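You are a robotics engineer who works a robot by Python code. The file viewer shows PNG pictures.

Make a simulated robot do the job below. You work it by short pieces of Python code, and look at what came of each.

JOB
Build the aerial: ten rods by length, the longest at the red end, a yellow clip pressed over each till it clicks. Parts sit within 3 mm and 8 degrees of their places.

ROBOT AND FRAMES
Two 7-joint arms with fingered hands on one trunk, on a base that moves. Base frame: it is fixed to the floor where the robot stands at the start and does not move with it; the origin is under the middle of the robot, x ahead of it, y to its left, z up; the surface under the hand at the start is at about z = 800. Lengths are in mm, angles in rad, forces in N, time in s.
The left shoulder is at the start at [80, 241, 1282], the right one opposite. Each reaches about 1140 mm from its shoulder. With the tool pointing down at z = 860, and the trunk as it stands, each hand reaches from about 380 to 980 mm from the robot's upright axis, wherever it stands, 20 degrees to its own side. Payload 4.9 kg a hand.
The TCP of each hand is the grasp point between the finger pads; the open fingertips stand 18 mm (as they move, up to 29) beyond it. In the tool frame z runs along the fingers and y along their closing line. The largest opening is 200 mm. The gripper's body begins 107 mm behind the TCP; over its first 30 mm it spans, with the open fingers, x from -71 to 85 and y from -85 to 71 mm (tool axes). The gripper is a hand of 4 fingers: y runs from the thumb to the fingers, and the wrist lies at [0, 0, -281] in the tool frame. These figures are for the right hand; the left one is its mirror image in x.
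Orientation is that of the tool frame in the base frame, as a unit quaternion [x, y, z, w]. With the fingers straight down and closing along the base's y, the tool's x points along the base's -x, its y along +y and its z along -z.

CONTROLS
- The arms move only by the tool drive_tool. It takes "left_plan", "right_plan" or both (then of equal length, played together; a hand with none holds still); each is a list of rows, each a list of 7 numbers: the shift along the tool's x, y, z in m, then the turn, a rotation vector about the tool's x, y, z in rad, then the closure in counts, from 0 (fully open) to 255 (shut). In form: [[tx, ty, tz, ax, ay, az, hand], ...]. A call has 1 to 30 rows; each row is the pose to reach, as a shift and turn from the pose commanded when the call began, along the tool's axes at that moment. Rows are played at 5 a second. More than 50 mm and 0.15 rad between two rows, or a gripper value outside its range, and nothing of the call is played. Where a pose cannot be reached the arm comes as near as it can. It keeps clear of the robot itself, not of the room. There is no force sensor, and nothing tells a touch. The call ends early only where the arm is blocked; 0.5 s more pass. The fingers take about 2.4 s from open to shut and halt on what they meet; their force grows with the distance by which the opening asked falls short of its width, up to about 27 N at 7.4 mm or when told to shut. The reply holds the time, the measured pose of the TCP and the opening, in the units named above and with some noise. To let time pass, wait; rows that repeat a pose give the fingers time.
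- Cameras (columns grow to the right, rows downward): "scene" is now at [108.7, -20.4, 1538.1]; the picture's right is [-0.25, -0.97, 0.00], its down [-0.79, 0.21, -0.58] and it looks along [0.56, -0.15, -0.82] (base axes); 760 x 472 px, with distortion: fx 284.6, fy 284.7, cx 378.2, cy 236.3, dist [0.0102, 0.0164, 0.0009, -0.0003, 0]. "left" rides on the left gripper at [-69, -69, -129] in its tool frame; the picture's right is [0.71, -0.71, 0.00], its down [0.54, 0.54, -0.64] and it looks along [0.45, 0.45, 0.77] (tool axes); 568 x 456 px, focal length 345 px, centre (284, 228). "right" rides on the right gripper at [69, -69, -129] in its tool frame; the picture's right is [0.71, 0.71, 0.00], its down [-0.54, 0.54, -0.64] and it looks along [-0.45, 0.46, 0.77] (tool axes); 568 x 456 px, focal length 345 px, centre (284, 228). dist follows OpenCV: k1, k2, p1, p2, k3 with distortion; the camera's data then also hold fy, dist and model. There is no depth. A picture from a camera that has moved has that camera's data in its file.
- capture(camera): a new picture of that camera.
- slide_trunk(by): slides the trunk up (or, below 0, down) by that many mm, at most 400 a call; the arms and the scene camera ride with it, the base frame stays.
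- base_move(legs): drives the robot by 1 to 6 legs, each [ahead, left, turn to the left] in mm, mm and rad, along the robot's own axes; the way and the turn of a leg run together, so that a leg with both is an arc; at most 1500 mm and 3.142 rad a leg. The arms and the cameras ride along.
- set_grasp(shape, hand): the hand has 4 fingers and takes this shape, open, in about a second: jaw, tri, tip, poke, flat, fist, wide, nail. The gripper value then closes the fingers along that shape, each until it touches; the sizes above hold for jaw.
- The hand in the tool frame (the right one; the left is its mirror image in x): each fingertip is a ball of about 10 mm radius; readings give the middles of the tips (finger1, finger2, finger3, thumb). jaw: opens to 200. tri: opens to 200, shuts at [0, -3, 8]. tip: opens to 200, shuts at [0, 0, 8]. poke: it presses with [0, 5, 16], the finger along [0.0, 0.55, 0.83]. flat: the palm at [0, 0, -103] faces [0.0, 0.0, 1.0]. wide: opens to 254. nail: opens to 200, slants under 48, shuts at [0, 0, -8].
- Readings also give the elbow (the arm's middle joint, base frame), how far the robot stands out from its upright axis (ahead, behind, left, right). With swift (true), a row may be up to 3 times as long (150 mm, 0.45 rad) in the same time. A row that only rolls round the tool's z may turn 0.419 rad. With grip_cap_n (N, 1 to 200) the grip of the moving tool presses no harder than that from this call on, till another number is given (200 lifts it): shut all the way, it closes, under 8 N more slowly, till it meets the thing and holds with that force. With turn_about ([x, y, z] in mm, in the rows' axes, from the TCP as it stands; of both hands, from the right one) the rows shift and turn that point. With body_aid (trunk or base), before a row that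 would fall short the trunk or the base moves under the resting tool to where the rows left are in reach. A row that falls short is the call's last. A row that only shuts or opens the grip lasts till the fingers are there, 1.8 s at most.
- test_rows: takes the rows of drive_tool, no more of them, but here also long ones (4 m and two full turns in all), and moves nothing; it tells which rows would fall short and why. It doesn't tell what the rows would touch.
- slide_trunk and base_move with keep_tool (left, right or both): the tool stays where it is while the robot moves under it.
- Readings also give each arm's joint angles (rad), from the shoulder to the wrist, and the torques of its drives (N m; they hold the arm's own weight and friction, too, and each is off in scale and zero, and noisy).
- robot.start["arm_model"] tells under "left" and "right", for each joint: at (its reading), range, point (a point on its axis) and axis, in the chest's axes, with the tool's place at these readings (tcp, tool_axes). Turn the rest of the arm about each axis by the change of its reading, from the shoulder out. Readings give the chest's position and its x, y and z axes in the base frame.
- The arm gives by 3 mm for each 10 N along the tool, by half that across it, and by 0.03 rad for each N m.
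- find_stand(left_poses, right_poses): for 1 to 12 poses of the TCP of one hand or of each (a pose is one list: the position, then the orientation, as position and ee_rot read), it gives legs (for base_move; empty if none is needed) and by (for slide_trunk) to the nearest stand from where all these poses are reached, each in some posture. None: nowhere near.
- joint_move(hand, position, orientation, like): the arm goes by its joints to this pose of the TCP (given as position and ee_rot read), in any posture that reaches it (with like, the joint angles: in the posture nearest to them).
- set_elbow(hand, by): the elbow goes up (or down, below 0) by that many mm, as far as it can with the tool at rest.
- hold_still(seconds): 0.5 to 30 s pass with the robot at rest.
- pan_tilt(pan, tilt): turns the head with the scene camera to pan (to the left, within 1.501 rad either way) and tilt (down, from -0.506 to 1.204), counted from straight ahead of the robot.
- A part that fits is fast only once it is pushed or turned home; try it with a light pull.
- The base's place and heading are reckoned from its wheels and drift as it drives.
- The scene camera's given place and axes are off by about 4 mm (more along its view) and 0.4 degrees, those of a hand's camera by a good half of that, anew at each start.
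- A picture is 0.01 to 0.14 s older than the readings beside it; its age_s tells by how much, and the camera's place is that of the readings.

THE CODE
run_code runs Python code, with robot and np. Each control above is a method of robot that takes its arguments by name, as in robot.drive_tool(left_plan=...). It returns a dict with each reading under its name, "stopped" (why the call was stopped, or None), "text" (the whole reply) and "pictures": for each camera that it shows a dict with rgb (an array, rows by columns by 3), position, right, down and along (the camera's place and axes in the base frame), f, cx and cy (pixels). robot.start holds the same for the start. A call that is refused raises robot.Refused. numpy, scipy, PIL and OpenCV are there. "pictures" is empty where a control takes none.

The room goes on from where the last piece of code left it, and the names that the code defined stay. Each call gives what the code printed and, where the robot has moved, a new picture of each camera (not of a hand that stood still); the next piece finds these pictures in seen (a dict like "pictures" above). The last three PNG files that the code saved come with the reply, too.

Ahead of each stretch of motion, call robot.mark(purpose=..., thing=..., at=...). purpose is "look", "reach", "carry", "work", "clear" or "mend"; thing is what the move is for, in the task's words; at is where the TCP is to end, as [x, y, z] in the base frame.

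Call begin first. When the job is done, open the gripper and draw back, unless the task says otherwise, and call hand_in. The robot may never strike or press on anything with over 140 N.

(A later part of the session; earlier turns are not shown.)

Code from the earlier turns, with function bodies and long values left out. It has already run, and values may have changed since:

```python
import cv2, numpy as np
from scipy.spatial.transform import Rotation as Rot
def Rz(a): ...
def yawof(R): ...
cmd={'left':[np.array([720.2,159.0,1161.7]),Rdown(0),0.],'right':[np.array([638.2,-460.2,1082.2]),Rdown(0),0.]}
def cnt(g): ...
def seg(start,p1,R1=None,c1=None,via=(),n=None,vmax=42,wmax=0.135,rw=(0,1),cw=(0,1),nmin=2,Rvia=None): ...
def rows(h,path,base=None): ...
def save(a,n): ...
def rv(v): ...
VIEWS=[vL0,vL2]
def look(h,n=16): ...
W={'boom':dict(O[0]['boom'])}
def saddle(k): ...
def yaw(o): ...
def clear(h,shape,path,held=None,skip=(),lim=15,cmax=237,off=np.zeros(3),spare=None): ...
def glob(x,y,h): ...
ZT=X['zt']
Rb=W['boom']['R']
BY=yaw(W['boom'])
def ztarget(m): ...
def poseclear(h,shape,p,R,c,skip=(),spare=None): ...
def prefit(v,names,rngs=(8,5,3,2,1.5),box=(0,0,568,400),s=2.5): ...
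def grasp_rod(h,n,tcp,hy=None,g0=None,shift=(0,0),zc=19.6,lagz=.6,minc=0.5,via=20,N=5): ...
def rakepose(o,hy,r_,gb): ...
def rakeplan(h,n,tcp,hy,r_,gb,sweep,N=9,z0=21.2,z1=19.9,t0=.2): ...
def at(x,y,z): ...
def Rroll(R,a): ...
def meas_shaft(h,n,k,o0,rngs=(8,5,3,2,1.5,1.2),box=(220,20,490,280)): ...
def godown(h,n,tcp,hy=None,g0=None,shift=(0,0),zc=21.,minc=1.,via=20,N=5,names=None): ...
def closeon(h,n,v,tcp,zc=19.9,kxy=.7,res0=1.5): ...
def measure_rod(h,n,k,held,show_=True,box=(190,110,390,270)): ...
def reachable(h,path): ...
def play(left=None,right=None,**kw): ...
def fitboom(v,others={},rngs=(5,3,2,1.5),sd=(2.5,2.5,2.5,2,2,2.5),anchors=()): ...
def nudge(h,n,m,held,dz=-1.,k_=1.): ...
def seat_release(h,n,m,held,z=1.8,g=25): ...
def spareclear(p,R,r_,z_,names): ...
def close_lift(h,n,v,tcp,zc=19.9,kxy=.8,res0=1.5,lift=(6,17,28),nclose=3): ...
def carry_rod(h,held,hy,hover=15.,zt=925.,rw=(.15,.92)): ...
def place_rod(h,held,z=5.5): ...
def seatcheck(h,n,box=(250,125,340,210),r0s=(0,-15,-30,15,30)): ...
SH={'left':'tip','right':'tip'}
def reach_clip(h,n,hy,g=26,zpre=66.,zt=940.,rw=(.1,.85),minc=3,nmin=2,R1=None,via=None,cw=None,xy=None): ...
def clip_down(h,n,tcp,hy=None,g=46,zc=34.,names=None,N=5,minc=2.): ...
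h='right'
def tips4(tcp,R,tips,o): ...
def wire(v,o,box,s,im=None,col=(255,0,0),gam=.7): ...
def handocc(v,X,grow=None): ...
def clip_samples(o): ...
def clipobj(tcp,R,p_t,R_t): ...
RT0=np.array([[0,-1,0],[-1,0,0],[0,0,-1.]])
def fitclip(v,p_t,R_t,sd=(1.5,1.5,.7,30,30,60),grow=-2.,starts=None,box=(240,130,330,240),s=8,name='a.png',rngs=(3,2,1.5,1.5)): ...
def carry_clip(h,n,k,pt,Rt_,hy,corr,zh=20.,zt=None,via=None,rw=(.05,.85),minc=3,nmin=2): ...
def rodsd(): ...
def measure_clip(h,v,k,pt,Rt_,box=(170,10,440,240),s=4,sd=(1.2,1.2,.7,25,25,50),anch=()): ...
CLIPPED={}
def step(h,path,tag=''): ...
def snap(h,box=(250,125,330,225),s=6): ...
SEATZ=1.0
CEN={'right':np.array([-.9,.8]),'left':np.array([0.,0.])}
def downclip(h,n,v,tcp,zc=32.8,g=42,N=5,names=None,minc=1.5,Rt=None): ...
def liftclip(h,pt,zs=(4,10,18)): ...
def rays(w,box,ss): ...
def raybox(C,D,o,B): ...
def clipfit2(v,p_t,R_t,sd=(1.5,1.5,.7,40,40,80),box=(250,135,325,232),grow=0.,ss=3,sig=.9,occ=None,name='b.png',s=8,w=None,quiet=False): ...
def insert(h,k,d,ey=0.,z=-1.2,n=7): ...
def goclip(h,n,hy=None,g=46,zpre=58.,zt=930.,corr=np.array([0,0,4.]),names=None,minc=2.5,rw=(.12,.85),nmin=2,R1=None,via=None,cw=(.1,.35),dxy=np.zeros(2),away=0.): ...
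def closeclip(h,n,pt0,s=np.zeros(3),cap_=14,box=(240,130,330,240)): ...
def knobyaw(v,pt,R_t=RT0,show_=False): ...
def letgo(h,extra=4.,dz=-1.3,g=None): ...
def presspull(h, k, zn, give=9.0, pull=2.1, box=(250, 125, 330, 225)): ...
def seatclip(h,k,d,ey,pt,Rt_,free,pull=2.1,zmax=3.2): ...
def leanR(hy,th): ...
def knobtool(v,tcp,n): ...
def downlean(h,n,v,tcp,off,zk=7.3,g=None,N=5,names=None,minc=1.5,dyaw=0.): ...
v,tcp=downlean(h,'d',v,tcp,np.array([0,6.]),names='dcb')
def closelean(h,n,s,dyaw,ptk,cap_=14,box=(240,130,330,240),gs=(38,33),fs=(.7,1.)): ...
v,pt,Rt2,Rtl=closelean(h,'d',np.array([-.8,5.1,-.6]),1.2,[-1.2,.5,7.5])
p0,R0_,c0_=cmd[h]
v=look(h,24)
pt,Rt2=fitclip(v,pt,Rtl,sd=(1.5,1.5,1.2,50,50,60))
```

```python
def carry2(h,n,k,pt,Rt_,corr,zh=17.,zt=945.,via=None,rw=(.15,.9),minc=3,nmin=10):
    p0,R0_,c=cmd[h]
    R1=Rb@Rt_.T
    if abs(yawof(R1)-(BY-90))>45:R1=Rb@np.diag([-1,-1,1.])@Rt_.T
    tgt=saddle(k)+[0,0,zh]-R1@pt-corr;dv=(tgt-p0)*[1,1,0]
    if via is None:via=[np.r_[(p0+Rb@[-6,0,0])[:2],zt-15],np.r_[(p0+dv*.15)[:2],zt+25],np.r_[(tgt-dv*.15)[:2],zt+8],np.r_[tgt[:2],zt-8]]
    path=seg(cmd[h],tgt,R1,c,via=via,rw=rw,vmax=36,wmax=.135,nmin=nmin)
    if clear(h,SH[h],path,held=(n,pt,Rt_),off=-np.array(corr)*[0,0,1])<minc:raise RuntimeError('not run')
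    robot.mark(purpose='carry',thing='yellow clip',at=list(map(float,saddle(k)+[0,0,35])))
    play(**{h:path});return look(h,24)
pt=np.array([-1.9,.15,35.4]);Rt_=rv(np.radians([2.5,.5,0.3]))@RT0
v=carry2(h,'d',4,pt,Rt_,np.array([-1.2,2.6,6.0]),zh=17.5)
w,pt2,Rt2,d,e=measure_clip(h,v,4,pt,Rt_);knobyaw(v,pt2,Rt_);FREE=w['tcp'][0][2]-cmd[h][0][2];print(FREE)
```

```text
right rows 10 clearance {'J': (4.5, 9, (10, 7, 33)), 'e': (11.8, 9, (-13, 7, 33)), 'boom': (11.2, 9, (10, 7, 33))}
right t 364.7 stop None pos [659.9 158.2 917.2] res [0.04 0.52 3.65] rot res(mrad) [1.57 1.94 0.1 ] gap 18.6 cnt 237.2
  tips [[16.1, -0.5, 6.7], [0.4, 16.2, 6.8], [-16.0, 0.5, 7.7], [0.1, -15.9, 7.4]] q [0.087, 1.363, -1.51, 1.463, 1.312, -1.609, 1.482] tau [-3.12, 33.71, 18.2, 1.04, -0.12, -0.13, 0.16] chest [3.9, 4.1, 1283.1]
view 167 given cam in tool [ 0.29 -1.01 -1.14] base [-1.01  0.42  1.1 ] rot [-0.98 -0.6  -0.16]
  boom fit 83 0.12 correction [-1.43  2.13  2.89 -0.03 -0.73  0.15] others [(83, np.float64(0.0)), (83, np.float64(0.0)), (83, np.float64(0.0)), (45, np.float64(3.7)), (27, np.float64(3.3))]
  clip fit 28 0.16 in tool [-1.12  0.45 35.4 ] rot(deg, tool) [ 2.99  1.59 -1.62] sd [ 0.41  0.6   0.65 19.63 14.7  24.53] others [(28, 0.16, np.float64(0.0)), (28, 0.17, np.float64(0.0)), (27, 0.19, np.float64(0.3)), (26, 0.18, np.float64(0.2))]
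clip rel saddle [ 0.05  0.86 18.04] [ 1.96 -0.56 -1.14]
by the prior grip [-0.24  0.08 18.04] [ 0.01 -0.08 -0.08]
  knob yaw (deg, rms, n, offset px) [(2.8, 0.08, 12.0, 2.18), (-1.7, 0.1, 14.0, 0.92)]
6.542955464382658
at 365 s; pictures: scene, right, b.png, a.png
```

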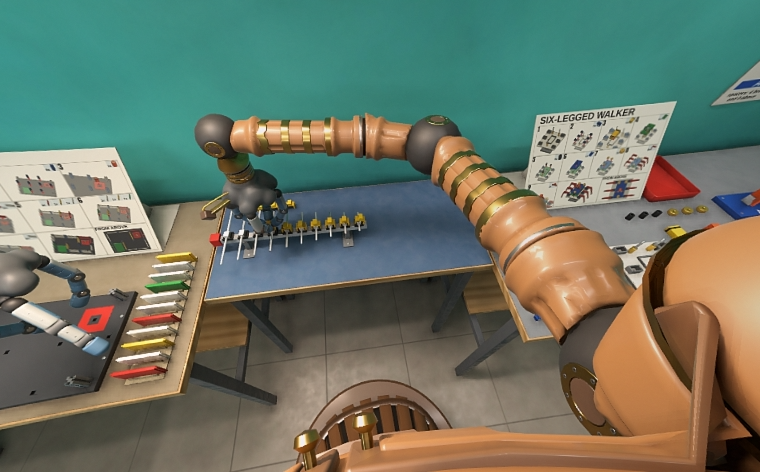

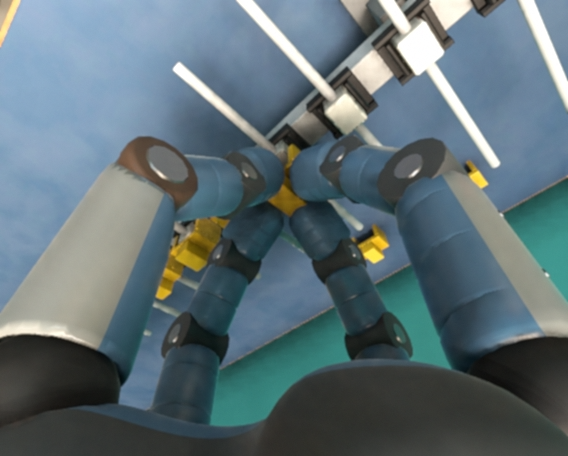

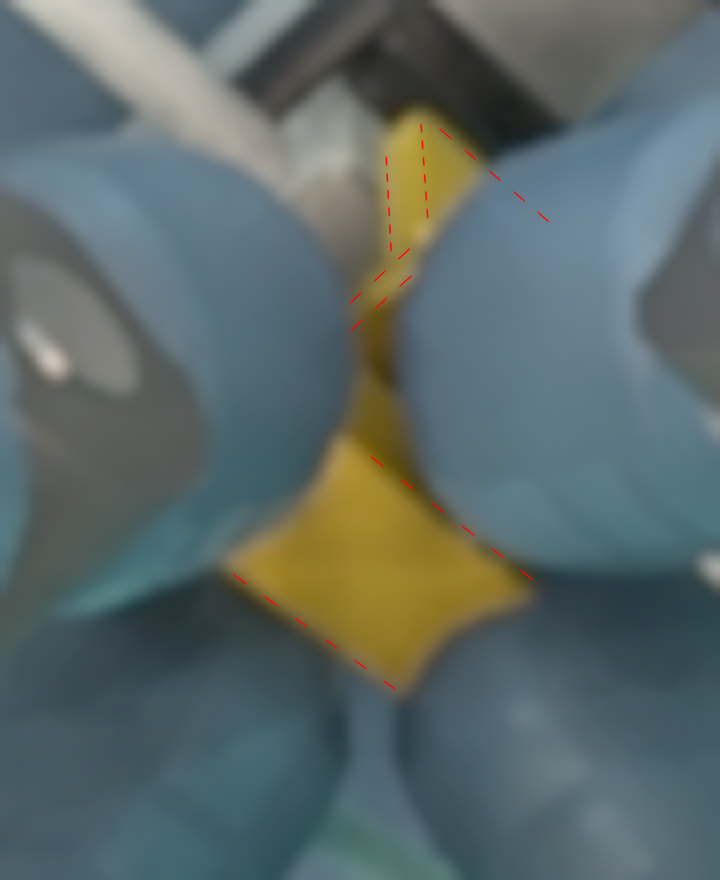

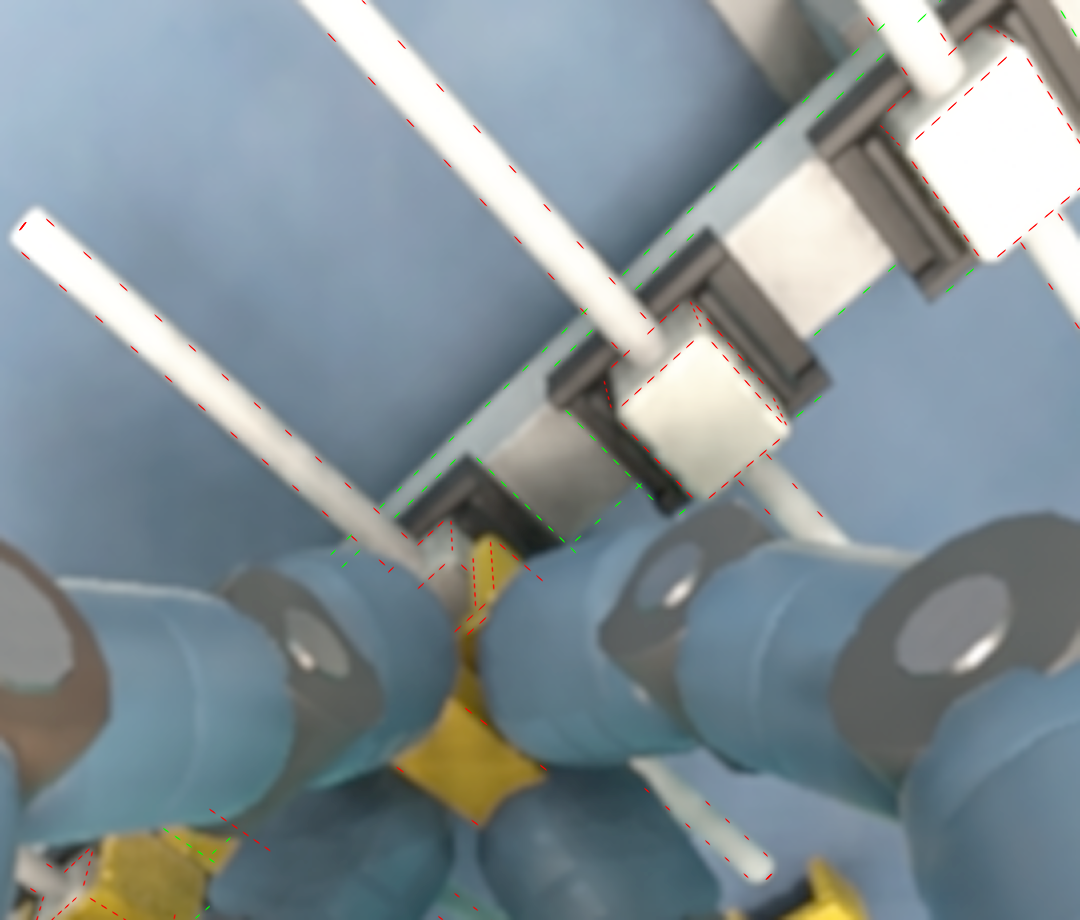

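```python
v=seatclip(h,4,[.15,.35,17.7],.3,pt,Rt_,6.2)
```

```text
right t 366.3 stop None pos [661.1 156.3 898.8] res [ 1.44 -1.05  4.15] rot res(mrad) [1.58 1.93 5.33] gap 18.6 cnt 237.2
  tips [[16.1, -0.5, 6.7], [0.4, 16.2, 6.8], [-16.0, 0.5, 7.7], [0.1, -15.9, 7.4]] q [0.087, 1.34, -1.52, 1.456, 1.29, -1.593, 1.475] tau [-2.06, 28.48, 14.11, 1.45, 0.31, -0.64, -0.04] chest [3.7, 4.3, 1283.1]
view 168 given cam in tool [ 1.35 -1.47 -0.37] base [-1.31  1.52  0.3 ] rot [-0.53 -2.3  -0.65]
  boom fit 79 0.09 correction [-2.37  3.6   4.3  -0.88 -0.38  0.99] others [(79, np.float64(0.0)), (58, np.float64(2.9)), (57, np.float64(3.1)), (56, np.float64(3.3)), (11, np.float64(6.8))]
  clip fit 28 0.14 in tool [-1.31  0.43 35.12] rot(deg, tool) [ 3.05  0.75 -1.58] sd [ 0.58  0.65  1.1  20.57 18.39 20.41] others [(28, 0.14, np.float64(0.0)), (28, 0.15, np.float64(0.0)), (23, 0.15, np.float64(0.5)), (22, 0.16, np.float64(1.0))]
clip rel saddle [0.33 0.25 1.34] [ 1.95 -0.65 -0.25]
by the prior grip [ 0.07 -0.34  1.05] [ 0.06 -0.09 -0.03]
press t 367.2 cmd z 887.9 pos [660.9 156.4 898.5] res [ 1.24 -0.95 10.6 ] tau [-4.08 21.94  9.17  0.63] tips [6.7 6.8 6.  7.4] [16.11 16.2  16.4  15.9 ]
pull  t 368.1 cmd z 899.0 pos [660.9 156.2 898.6] res [ 1.24 -1.15 -0.4 ] tau [-1.88 34.26 19.49  3.11] tips [5.8 6.8 6.  7.4] [17.  16.2 16.4 15.9]
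view 169 given cam in tool [ 1.91 -1.95 -1.59] base [-1.77  2.14  1.5 ] rot [-3.09 -3.03 -2.23]
  boom fit 79 0.12 correction [-2.35  3.52  4.15 -1.56 -0.26  0.95] others [(79, np.float64(0.0)), (58, np.float64(3.3)), (58, np.float64(3.6)), (55, np.float64(2.9)), (10, np.float64(4.9))]
  clip fit 30 0.19 in tool [-1.36  0.65 35.1 ] rot(deg, tool) [ 3.7   0.33 -1.36] sd [ 0.57  0.64  1.1  19.31 17.67 18.87] others [(27, 0.19, np.float64(0.6)), (26, 0.17, np.float64(0.5)), (26, 0.19, np.float64(0.5)), (25, 0.22, np.float64(0.8))]
clip rel saddle [ 0.29 -0.03  1.01] [ 1.71 -1.47  0.2 ]
by the prior grip [-0.2  -0.58  0.69] [ 0.06 -0.26  0.02]
true rise of the hand from light push to pull -0.35 give in the pull 2.45
at 368 s; pictures: scene, right, c.png, b.png, a.png
```

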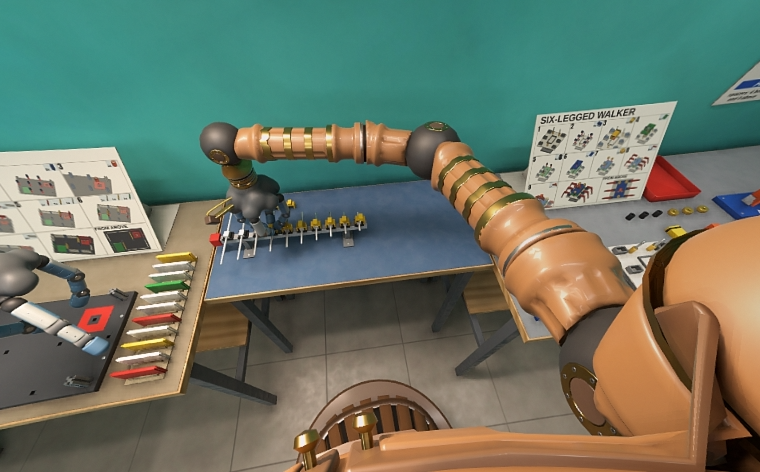

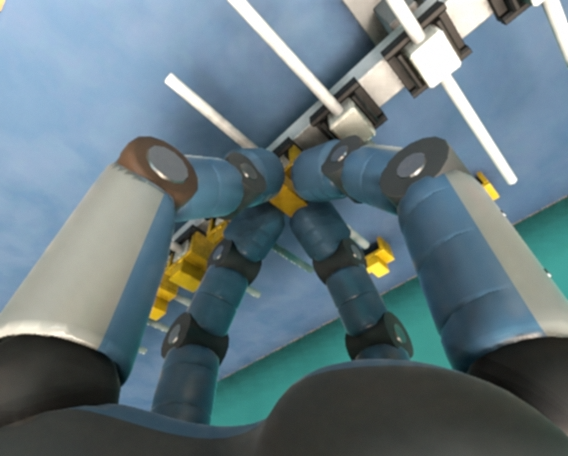

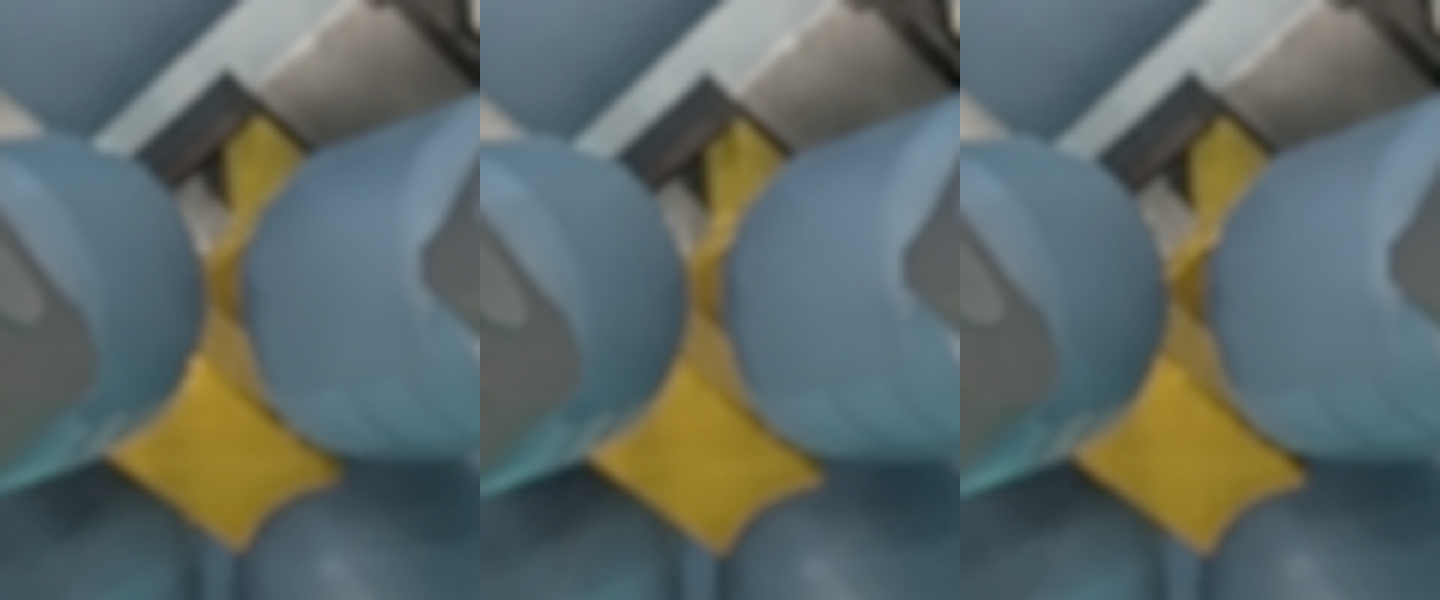

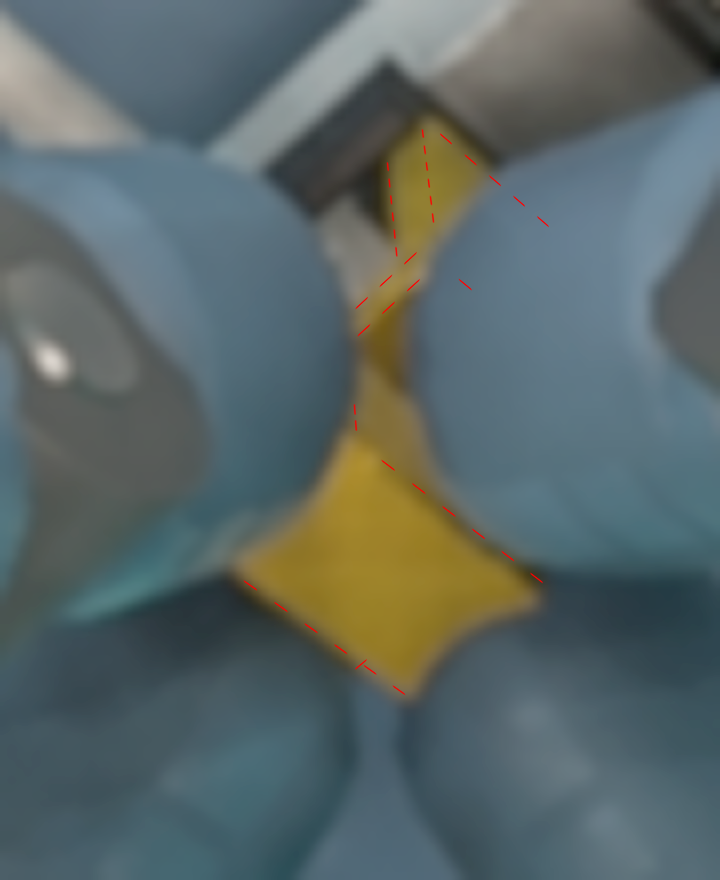

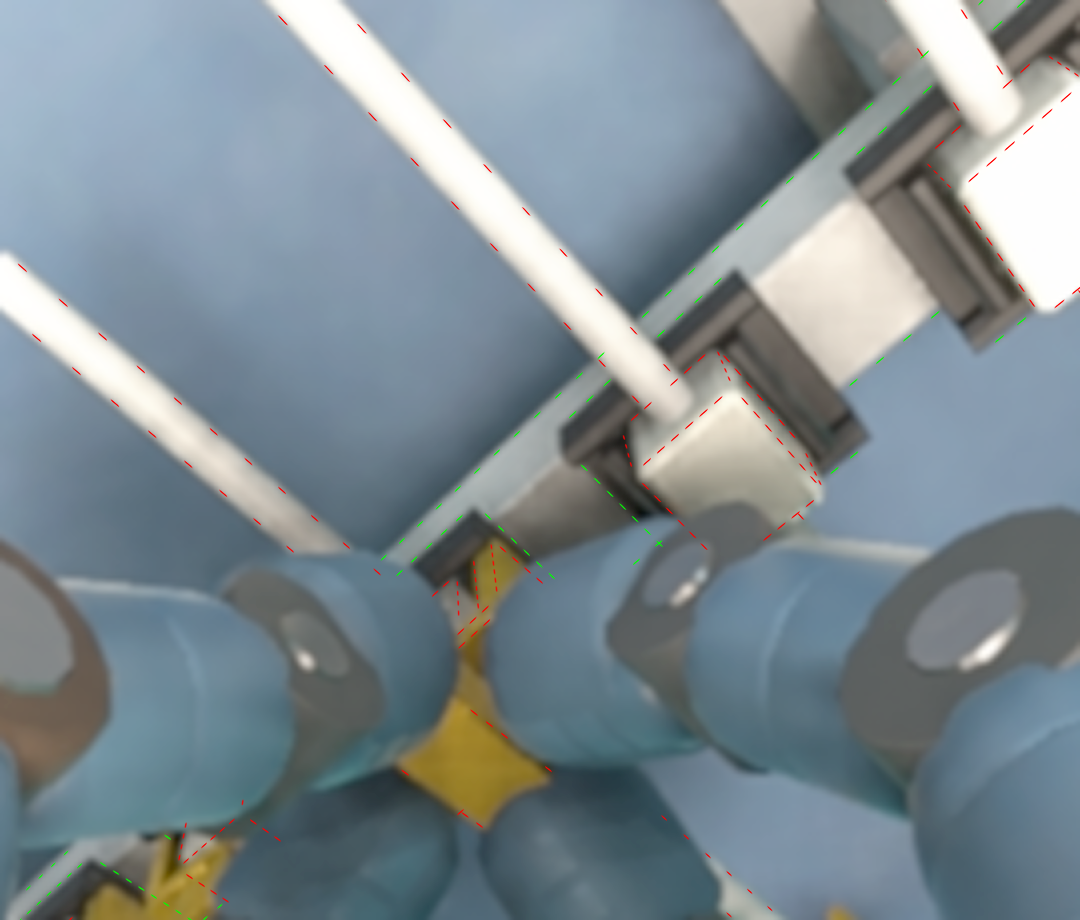

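```python
W['d']=dict(W['d'],p=saddle(4)+[0,0,SEATZ],R=Rb.copy());CLIPPED[4]='d'
rr=letgo(h,g=28,dz=-.6)
save(snap(h,(220,100,360,250),6),'c.png')
# re-measure the three table clips from the view in which d was lifted
N_,t_=prefit(VIEWS[166],'cb',box=(340,0,568,180),s=4);print(t_-VIEWS[166]['tcp'][0])
for n in 'cba':
    hy=yaw(W[n])-90
    for th in (5,):
        R=leanR(hy,th);p=W[n]['p']+[0,0,26]-R[:,2]*7
        for dyaw in (0,-4):
            print(n,th,dyaw,[(g,o_,poseclear(h,'jaw',p+Rb@[o_,0,0],leanR(hy+dyaw,th),cnt(g))) for g,o_ in ((38,-4),(33,-2),(28,0))])
        t=robot.test_rows(right_plan=rows(h,[[p+[0,0,100],R,cmd[h][2]],[p,R,cmd[h][2]]]));print(t['text'][:300])
```

```text
right t 369.6 stop None pos [659.8 157.6 901.4] res [0.14 0.25 3.  ] rot res(mrad) [3.07 3.26 5.35] gap 29.2 cnt 219.3
  tips [[21.8, -1.1, 7.0], [-0.3, 23.3, 6.8], [-20.8, 0.6, 6.9], [-0.4, -23.0, 7.1]] q [0.087, 1.339, -1.513, 1.456, 1.288, -1.6, 1.473] tau [-3.71, 32.91, 17.14, 0.81, -0.04, -0.59, 0.18] chest [4.5, 2.9, 1282.8]
tip radii [21.83 23.3  20.81 23.  ]
  fit: [(0, 'c', 63, 0.19), (0, 'b', 98, 0.28)]
   zt [797.96] +- [0.77]
   c812 [807.54 106.59  -7.77] +- [0.67 0.57 0.58]
   b923 [813.39 159.61  -6.74] +- [0.69 0.61 0.35]
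   v0 [-0.02  0.    0.08  0.58  0.63  0.  ] +- [0.5  0.5  0.49 1.44 1.47 1.5 ]
c shift [ 2.45 -1.19] 0.5 local [ 152.58 -159.18] -0.8
b shift [4.85 1.  ] 2.1 local [ 151.98 -105.85] 0.2
[0.   0.   2.97]
c 5 0 [(38, -4, {'wall': 2.4, 'B': 1.5, 'b': 0.7, 'c': 6.2}), (33, -2, {'wall': 2.3, 'B': 4.4, 'b': 2.6, 'c': 4.8}), (28, 0, {'wall': 2.4, 'B': 7.8, 'b': 4.2, 'c': 2.8})]
c 5 -4 [(38, -4, {'wall': 2.6, 'B': 5.6, 'b': 0.9, 'c': 6.1}), (33, -2, {'wall': 2.6, 'B': 7.8, 'b': 2.8, 'c': 4.7}), (28, 0, {'wall': 2.6, 'B': 10.6, 'b': 4.4, 'c': 2.6})]
every row is in reach
right fingertips at the last pose, as now bent (base frame): [[808.0, 130.0, 829.0], [828.0, 105.0, 831.0], [802.0, 87.0, 829.0], [782.0, 111.0, 827.0]]
b 5 0 [(38, -4, {'wall': 5.1, 'E': 7.9, 'J': 7.9, 'a': -3.5, 'b': 6.2, 'c': 0.4}), (33, -2, {'wall': 5.1, 'E': 8.0, 'J': 7.9, 'a': -1.9, 'b': 4.8, 'c': 2.4}), (28, 0, {'wall': 5.2, 'E': 8.1, 'J': 8.7, 'a': -0.3, 'b': 2.7, 'c': 4.0})]
b 5 -4 [(38, -4, {'wall': 5.5, 'E': 3.1, 'a': -3.3, 'b': 6.1, 'c': 0.7}), (33, -2, {'wall': 5.4, 'E': 3.3, 'a': -1.7, 'b': 4.7, 'c': 2.4}), (28, 0, {'wall': 5.5, 'E': 3.6, 'a': -0.1, 'b': 2.6, 'c': 4.0})]
every row is in reach
right fingertips at the last pose, as now bent (base frame): [[812.0, 181.0, 829.0], [831.0, 155.0, 831.0], [805.0, 138.0, 829.0], [786.0, 162.0, 827.0]]
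a 5 0 [(38, -4, {'wall': 5.5, 'A': 7.8, 'E': 8.0, 'a': 6.2, 'b': -3.7}), (33, -2, {'wall': 5.5, 'A': 7.8, 'E': 8.0, 'a': 4.9, 'b': -2.1}), (28, 0, {'wall': 5.5, 'A': 7.8, 'E': 8.0, 'a': 2.8, 'b': -0.4})]
a 5 -4 [(38, -4, {'wall': 5.6, 'A': 3.0, 'a': 6.1, 'b': -3.7}), (33, -2, {'wall': 5.6, 'A': 3.1, 'a': 4.7, 'b': -2.2}), (28, 0, {'wall': 5.6, 'A': 3.2, 'a': 2.7, 'b': -0.5})]
every row is in reach
right fingertips at the last pose, as now bent (base frame): [[816.0, 225.0, 829.0], [836.0, 201.0, 831.0], [811.0, 183.0, 829.0], [791.0, 206.0, 827.0]]
at 370 s; pictures: scene, right, c.png, a.png
```

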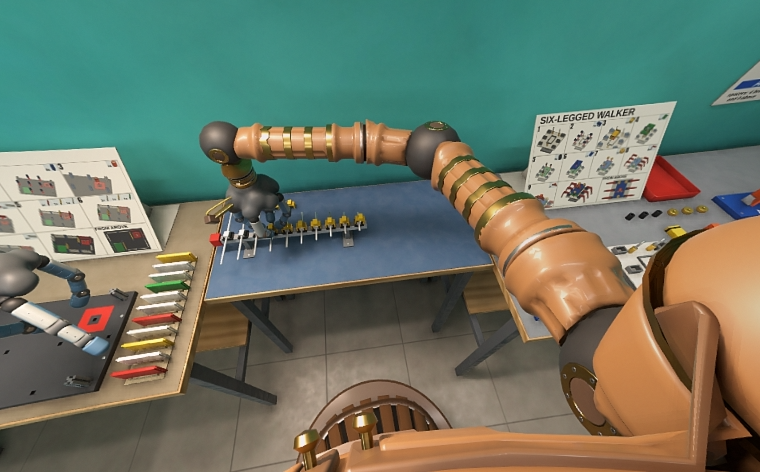

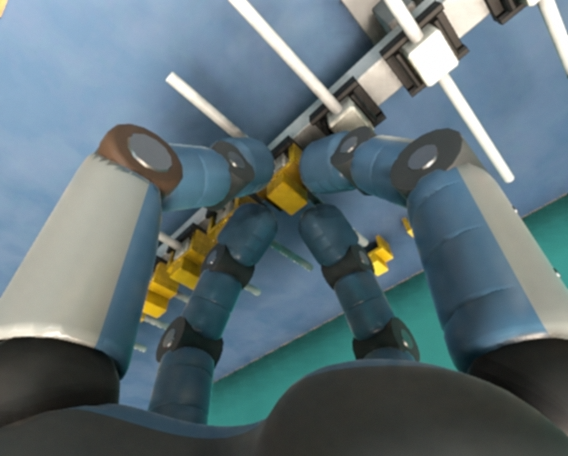

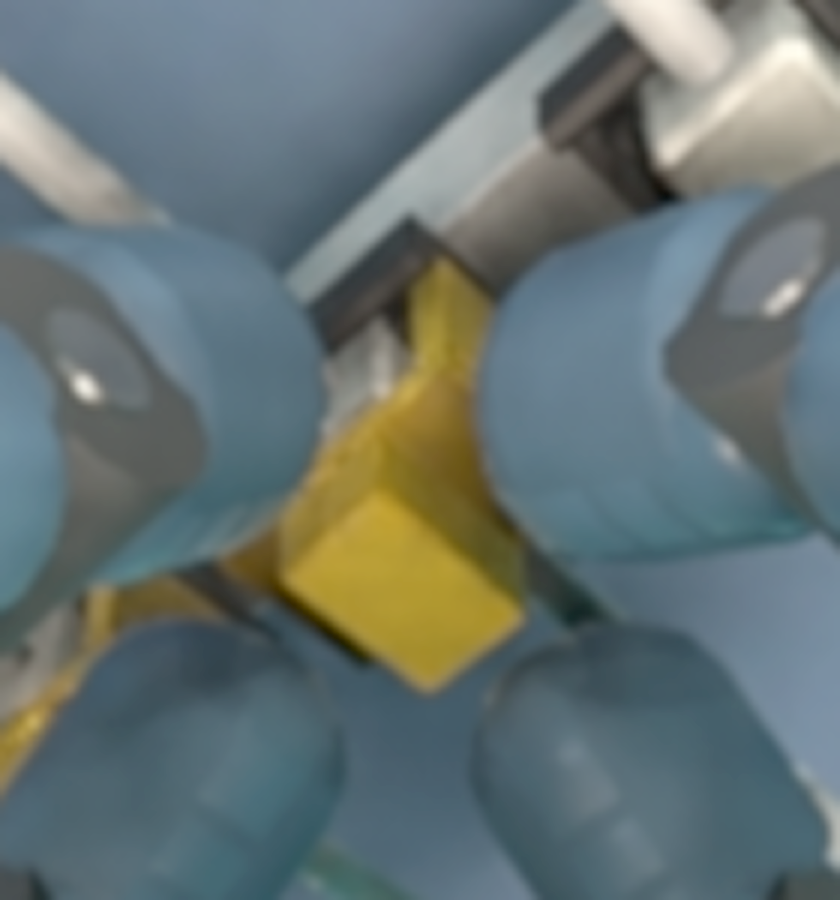

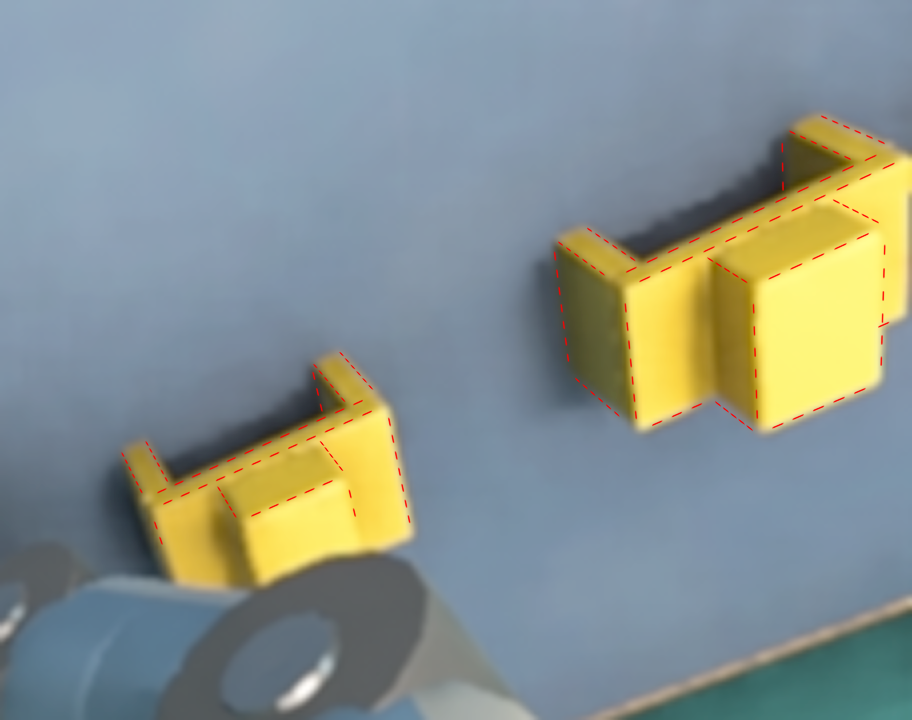

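```python
W['c']=dict(W['c'],p=np.r_[glob(151.5,-158.8,0)[:2],ZT],R=Rz(BY-1.))
W['b']=dict(W['b'],p=np.r_[glob(150.3,-105.8,0)[:2],ZT],R=Rz(BY-.3))
n='c';TH=6.;hy=yaw(W[n])-90-3
R1=leanR(hy,TH);dxy=(Rb@[-5,-1,0]-R1[:,2]*7)[:2]
v,tcp=goclip(h,'c',hy=hy,R1=R1,g=37,zpre=56,zt=925,dxy=dxy,away=1.,minc=2.,cw=(.12,.4),nmin=9,names='cb')
print('knob in tool',knobtool(v,tcp,n))
```

```text
right rows 9 clearance {'d': (6.9, 0, (0, -24, 8)), 'e': (5.8, 0, (-24, 0, 8)), 'wall': (3.5, 8, (0, 68, -47)), 'B': (12.2, 8, (0, -61, -36))}
right t 372.9 stop None pos [800.9 105.4 855.1] res [ 0.2  -1.4   1.17] rot res(mrad) [ 5.51 -0.6  -0.15] gap 37.5 cnt 207.8
  tips [[28.0, 0.3, 7.7], [0.1, 28.0, 8.0], [-28.4, 0.1, 8.5], [0.4, -28.1, 7.7]] q [0.054, 1.333, -1.529, 1.066, 1.25, -1.44, 1.218] tau [-2.34, 37.98, 15.85, 1.88, -0.25, -0.12, 0.08] chest [4.9, 2.8, 1282.6]
view 170 given cam in tool [ 2.34 -1.64 -1.03] base [-1.27  2.62  0.89] rot [ 2.12  1.83 -0.73]
  fit: [(0, 'c', 58, 0.13), (0, 'b', 87, 0.18)]
   zt [798.] +- [0.95]
   c965 [805.55 105.55  -7.8 ] +- [0.68 0.7  0.62]
   b301 [810.92 157.98  -6.48] +- [0.68 0.58 0.41]
   v0 [ 0.    0.01  0.08 -0.18  0.17  0.01] +- [0.5  0.5  0.49 1.46 1.48 1.5 ]
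c shift [-0.96 -1.55] 0.2 local [ 150.74 -160.45] -0.8
b shift [-0.81 -1.87] 0.8 local [ 149.72 -107.76] 0.5
dz [0.   0.   2.93] clip in tool [ 0.3  -1.42 57.27] yaw 3.2143907232936044
knob in tool [ 0.63  1.28 31.42]
at 373 s; pictures: scene, right, a.png
```

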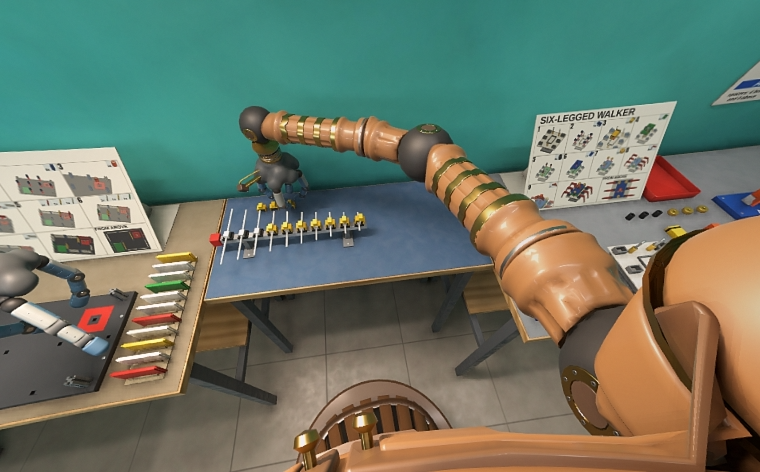

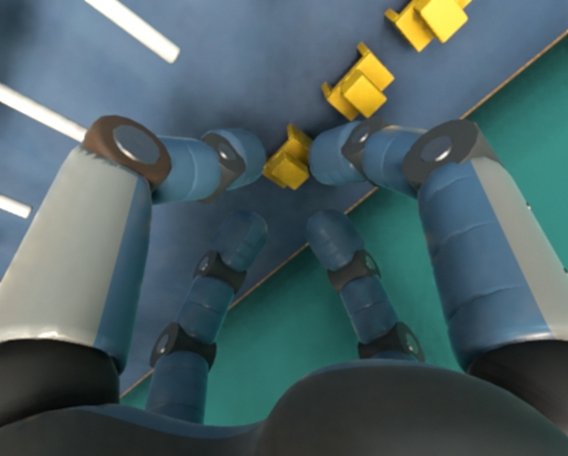

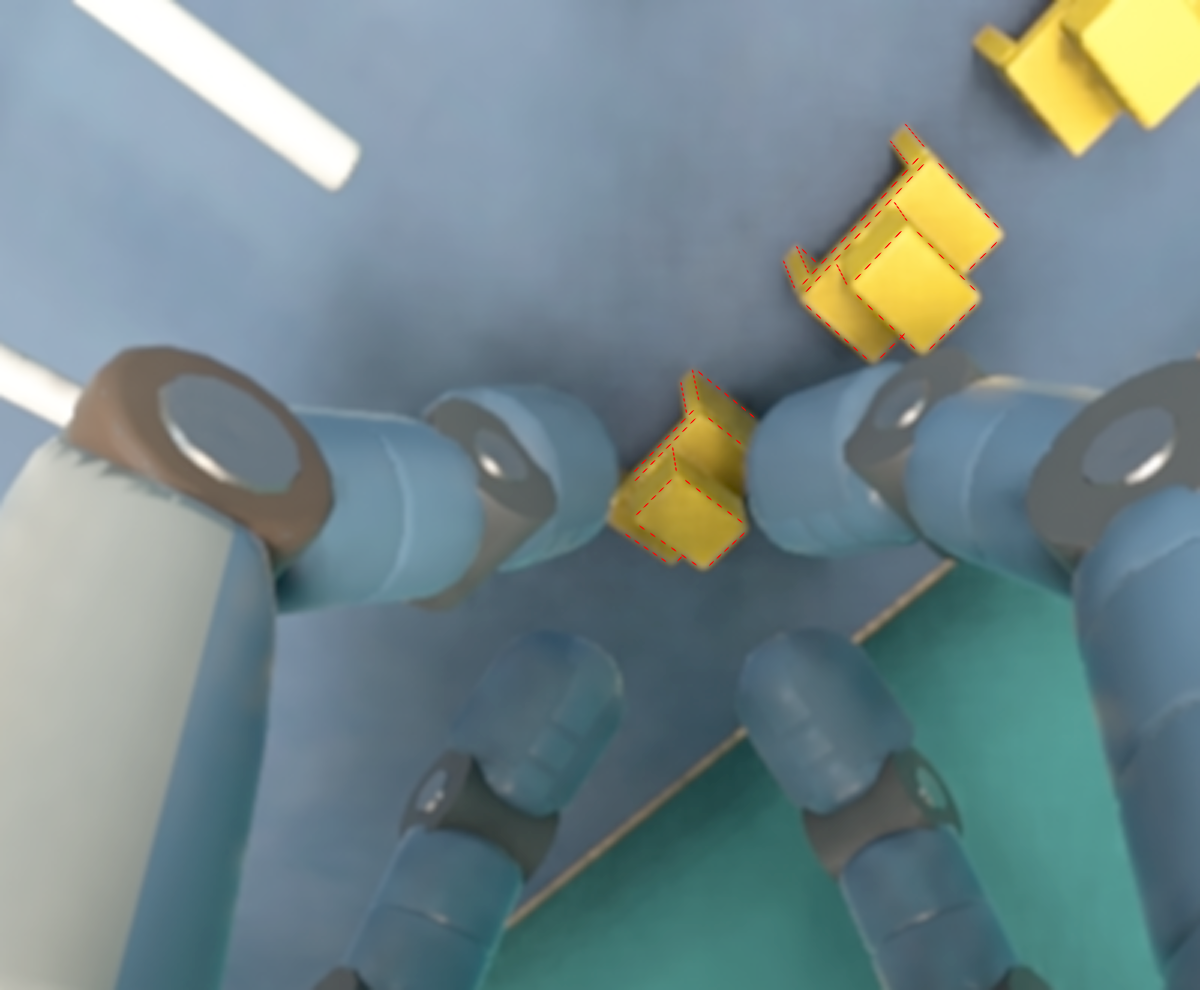

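```python
v,tcp=downlean(h,'c',v,tcp,np.array([2.2,3.2]),names='cb',dyaw=-3.2,zk=7.4,minc=1.)
```

```text
right rows 5 clearance {'wall': (3.1, 0, (0, 68, -47)), 'B': (1.6, 3, (0, -68, -47)), 'c': (5.5, 4, (0, 28, 7)), 'b': (3.7, 4, (38, 0, -5)), 'table': (12.0, 4, (0, -28, 7))}
right t 374.3 stop None pos [801.8 107.7 831.7] res [1.39 1.34 1.95] rot res(mrad) [ 5.51 -0.6  -0.4 ] gap 37.5 cnt 207.8
  tips [[28.0, 0.3, 7.7], [0.1, 28.0, 8.0], [-28.4, 0.1, 8.5], [0.4, -28.1, 7.7]] q [0.045, 1.304, -1.532, 1.04, 1.229, -1.415, 1.208] tau [-2.54, 37.82, 15.15, 2.13, -0.3, -0.06, 0.12] chest [4.9, 2.8, 1282.6]
view 171 given cam in tool [-1.26 -1.79 -1.7 ] base [-2.17 -0.88  1.49] rot [ 0.85  3.3  -0.31]
  fit: [(0, 'c', 82, 0.14), (0, 'b', 72, 0.16)]
   zt [797.49] +- [0.81]
   c951 [807.16 107.64  -8.27] +- [0.65 0.67 0.51]
   b359 [812.54 160.55  -6.32] +- [0.65 0.56 0.48]
   v0 [-0.01 -0.01  0.1   0.13  0.22 -0.01] +- [0.5  0.5  0.49 1.46 1.47 1.5 ]
c shift [1.6  2.08] -0.5 local [ 152.08 -158.19] -1.3
b shift [1.62 2.56] 0.2 local [ 151.02 -105.02] 0.6
dz [0.   0.   3.44] knob in tool [0.85 4.39 8.73] yaw 2.742361370938795 height by the first dz 33.70375268784176
at 374 s; pictures: scene, right, a.png
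```

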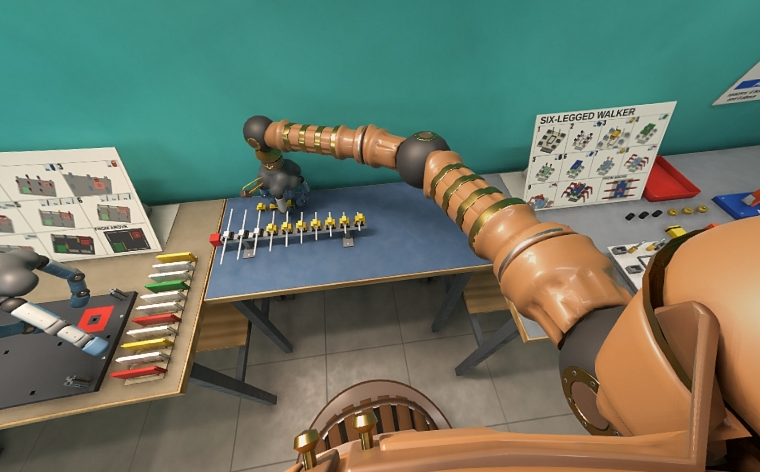

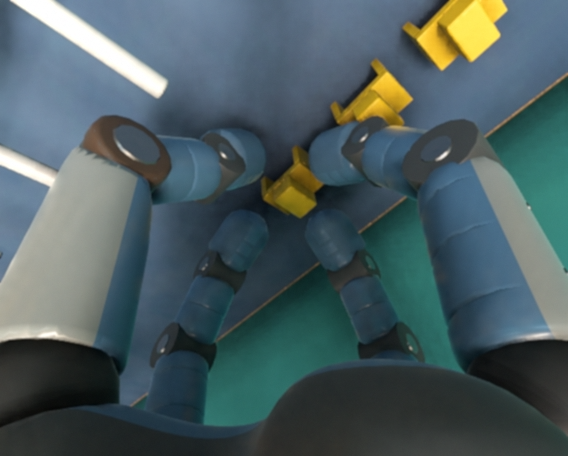

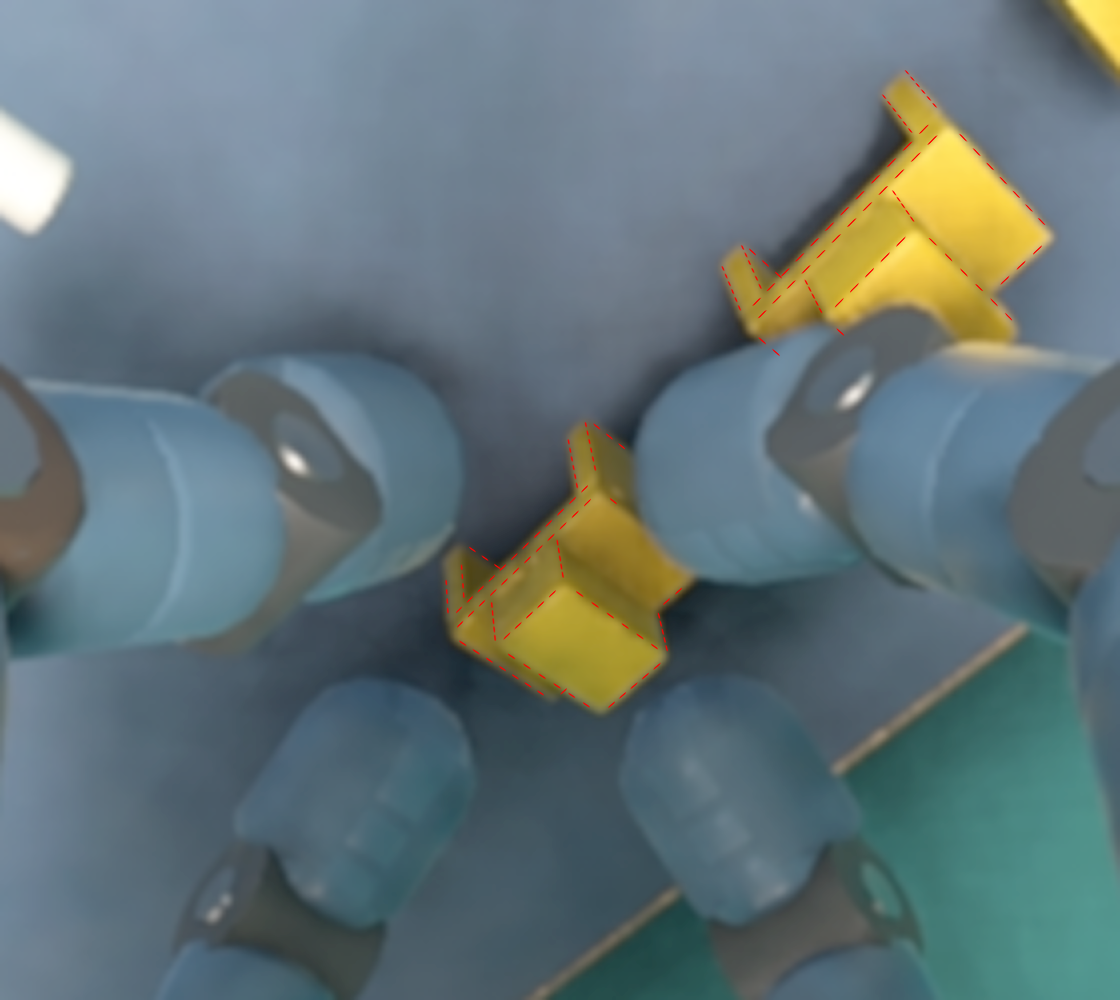

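```python
v,pt,Rt2,Rtl=closelean(h,'c',np.array([1.75,3.5,1.3]),2.7,[-1.2,.6,7.6],gs=(33,30));knobyaw(v,pt,Rtl);
```

```text
right t 376.2 stop None pos [804.  107.7 832. ] res [-0.3   0.3   3.16] rot res(mrad) [ 6.52  5.26 -4.68] gap 23.0 cnt 237.1
  tips [[19.8, 0.0, 6.8], [1.1, 16.1, 5.7], [-19.3, -0.4, 8.3], [-0.3, -18.6, 5.6]] q [0.037, 1.306, -1.529, 1.019, 1.234, -1.41, 1.152] tau [-2.83, 37.82, 14.26, 2.64, -0.29, -0.23, 0.13] chest [4.9, 2.8, 1282.6]
view 172 given cam in tool [-0.28 -0.66 -0.18] base [-0.71 -0.18  0.11] rot [-0.23 -1.77 -0.32]
prior foot in tool [-1.54 -1.95 33.47] lean [ 5.63 -0.75  0.04]
  clip fit 45 0.15 in tool [-1.31 -2.07 33.49] rot(deg, tool) [ 4.76 -0.26  0.76] sd [ 0.36  0.45  0.63 14.76 11.76 14.78] others [(45, 0.15, np.float64(0.0)), (45, 0.15, np.float64(0.0)), (45, 0.15, np.float64(0.0)), (45, 0.15, np.float64(0.0))]
  knob yaw (deg, rms, n, offset px) [(1.3, 0.11, 13.0, 0.28), (1.4, 0.07, 14.0, 0.22)]
at 376 s; pictures: scene, right, a.png
```

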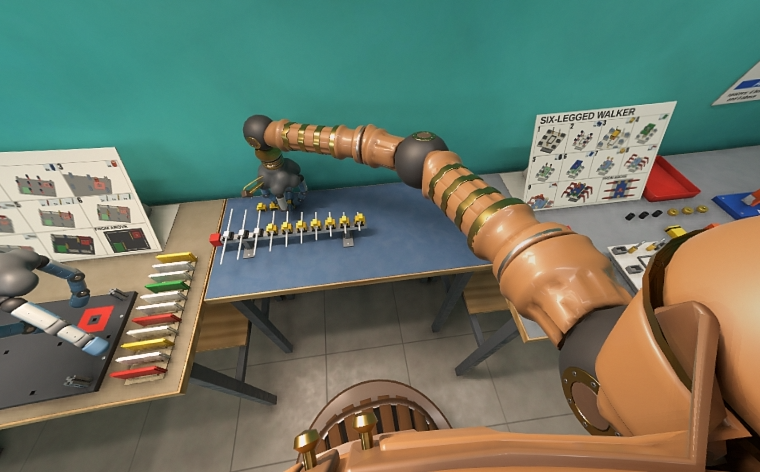

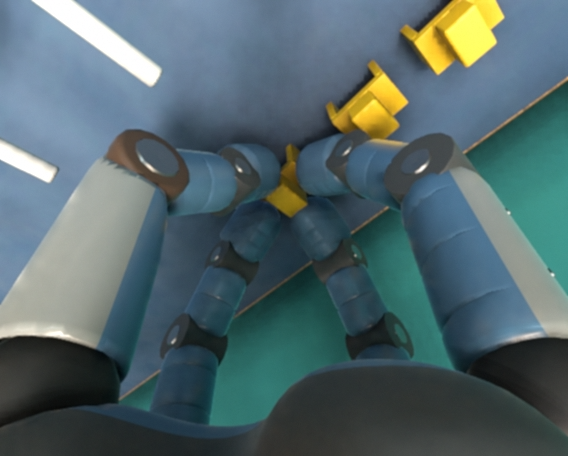

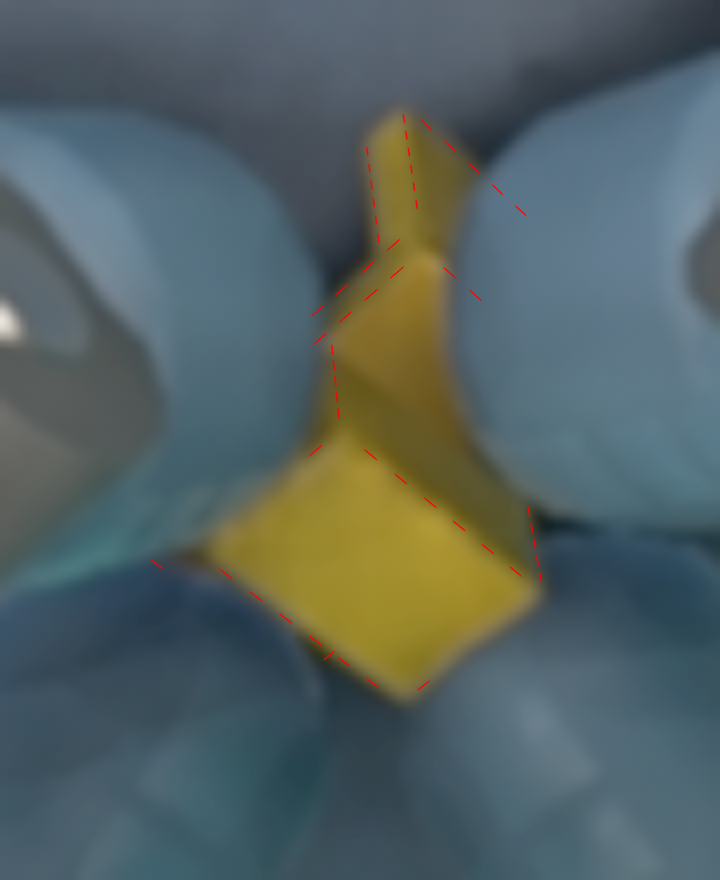

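```python
p0,R0_,c0_=cmd[h]
robot.mark(purpose='carry',thing='yellow clip',at=list(map(float,p0+[0,0,11])))
play(right=[[p0+[0,0,z]+Rb@[-z*.1,0,0],R0_,c0_] for z in (2,5,11)]);v=look(h,24)
pt,Rt2=fitclip(v,pt+[0,0,1],Rtl,sd=(1.5,1.5,1.2,50,50,60));knobyaw(v,pt,Rtl);
```

```text
right t 377.3 stop None pos [802.1 107.7 841.4] res [-1.11  0.17  1.56] rot res(mrad) [6.08 5.26 3.77] gap 21.6 cnt 237.1
  tips [[20.1, 0.2, 8.4], [1.1, 16.1, 5.7], [-18.1, -0.4, 7.3], [-0.2, -18.3, 7.6]] q [0.044, 1.314, -1.522, 1.038, 1.236, -1.426, 1.15] tau [-3.28, 38.05, 15.08, 1.09, -0.25, -0.24, 0.03] chest [4.9, 2.7, 1282.6]
view 173 given cam in tool [ 0.86 -0.08 -1.85] base [-0.15  0.87  1.85] rot [-1.82 -2.62 -1.47]
  clip fit 43 0.25 in tool [-1.12 -1.5  34.26] rot(deg, tool) [ 3.41  0.63 -0.56] sd [ 0.49  0.63  0.99 20.42 15.29 16.25] others [(43, 0.25, np.float64(0.0)), (43, 0.25, np.float64(0.0)), (43, 0.25, np.float64(0.0)), (43, 0.25, np.float64(0.0))]
  knob yaw (deg, rms, n, offset px) [(1.4, 0.1, 12.0, 0.86), (1.4, 0.1, 14.0, 0.81)]
at 377 s; pictures: scene, right, a.png
```

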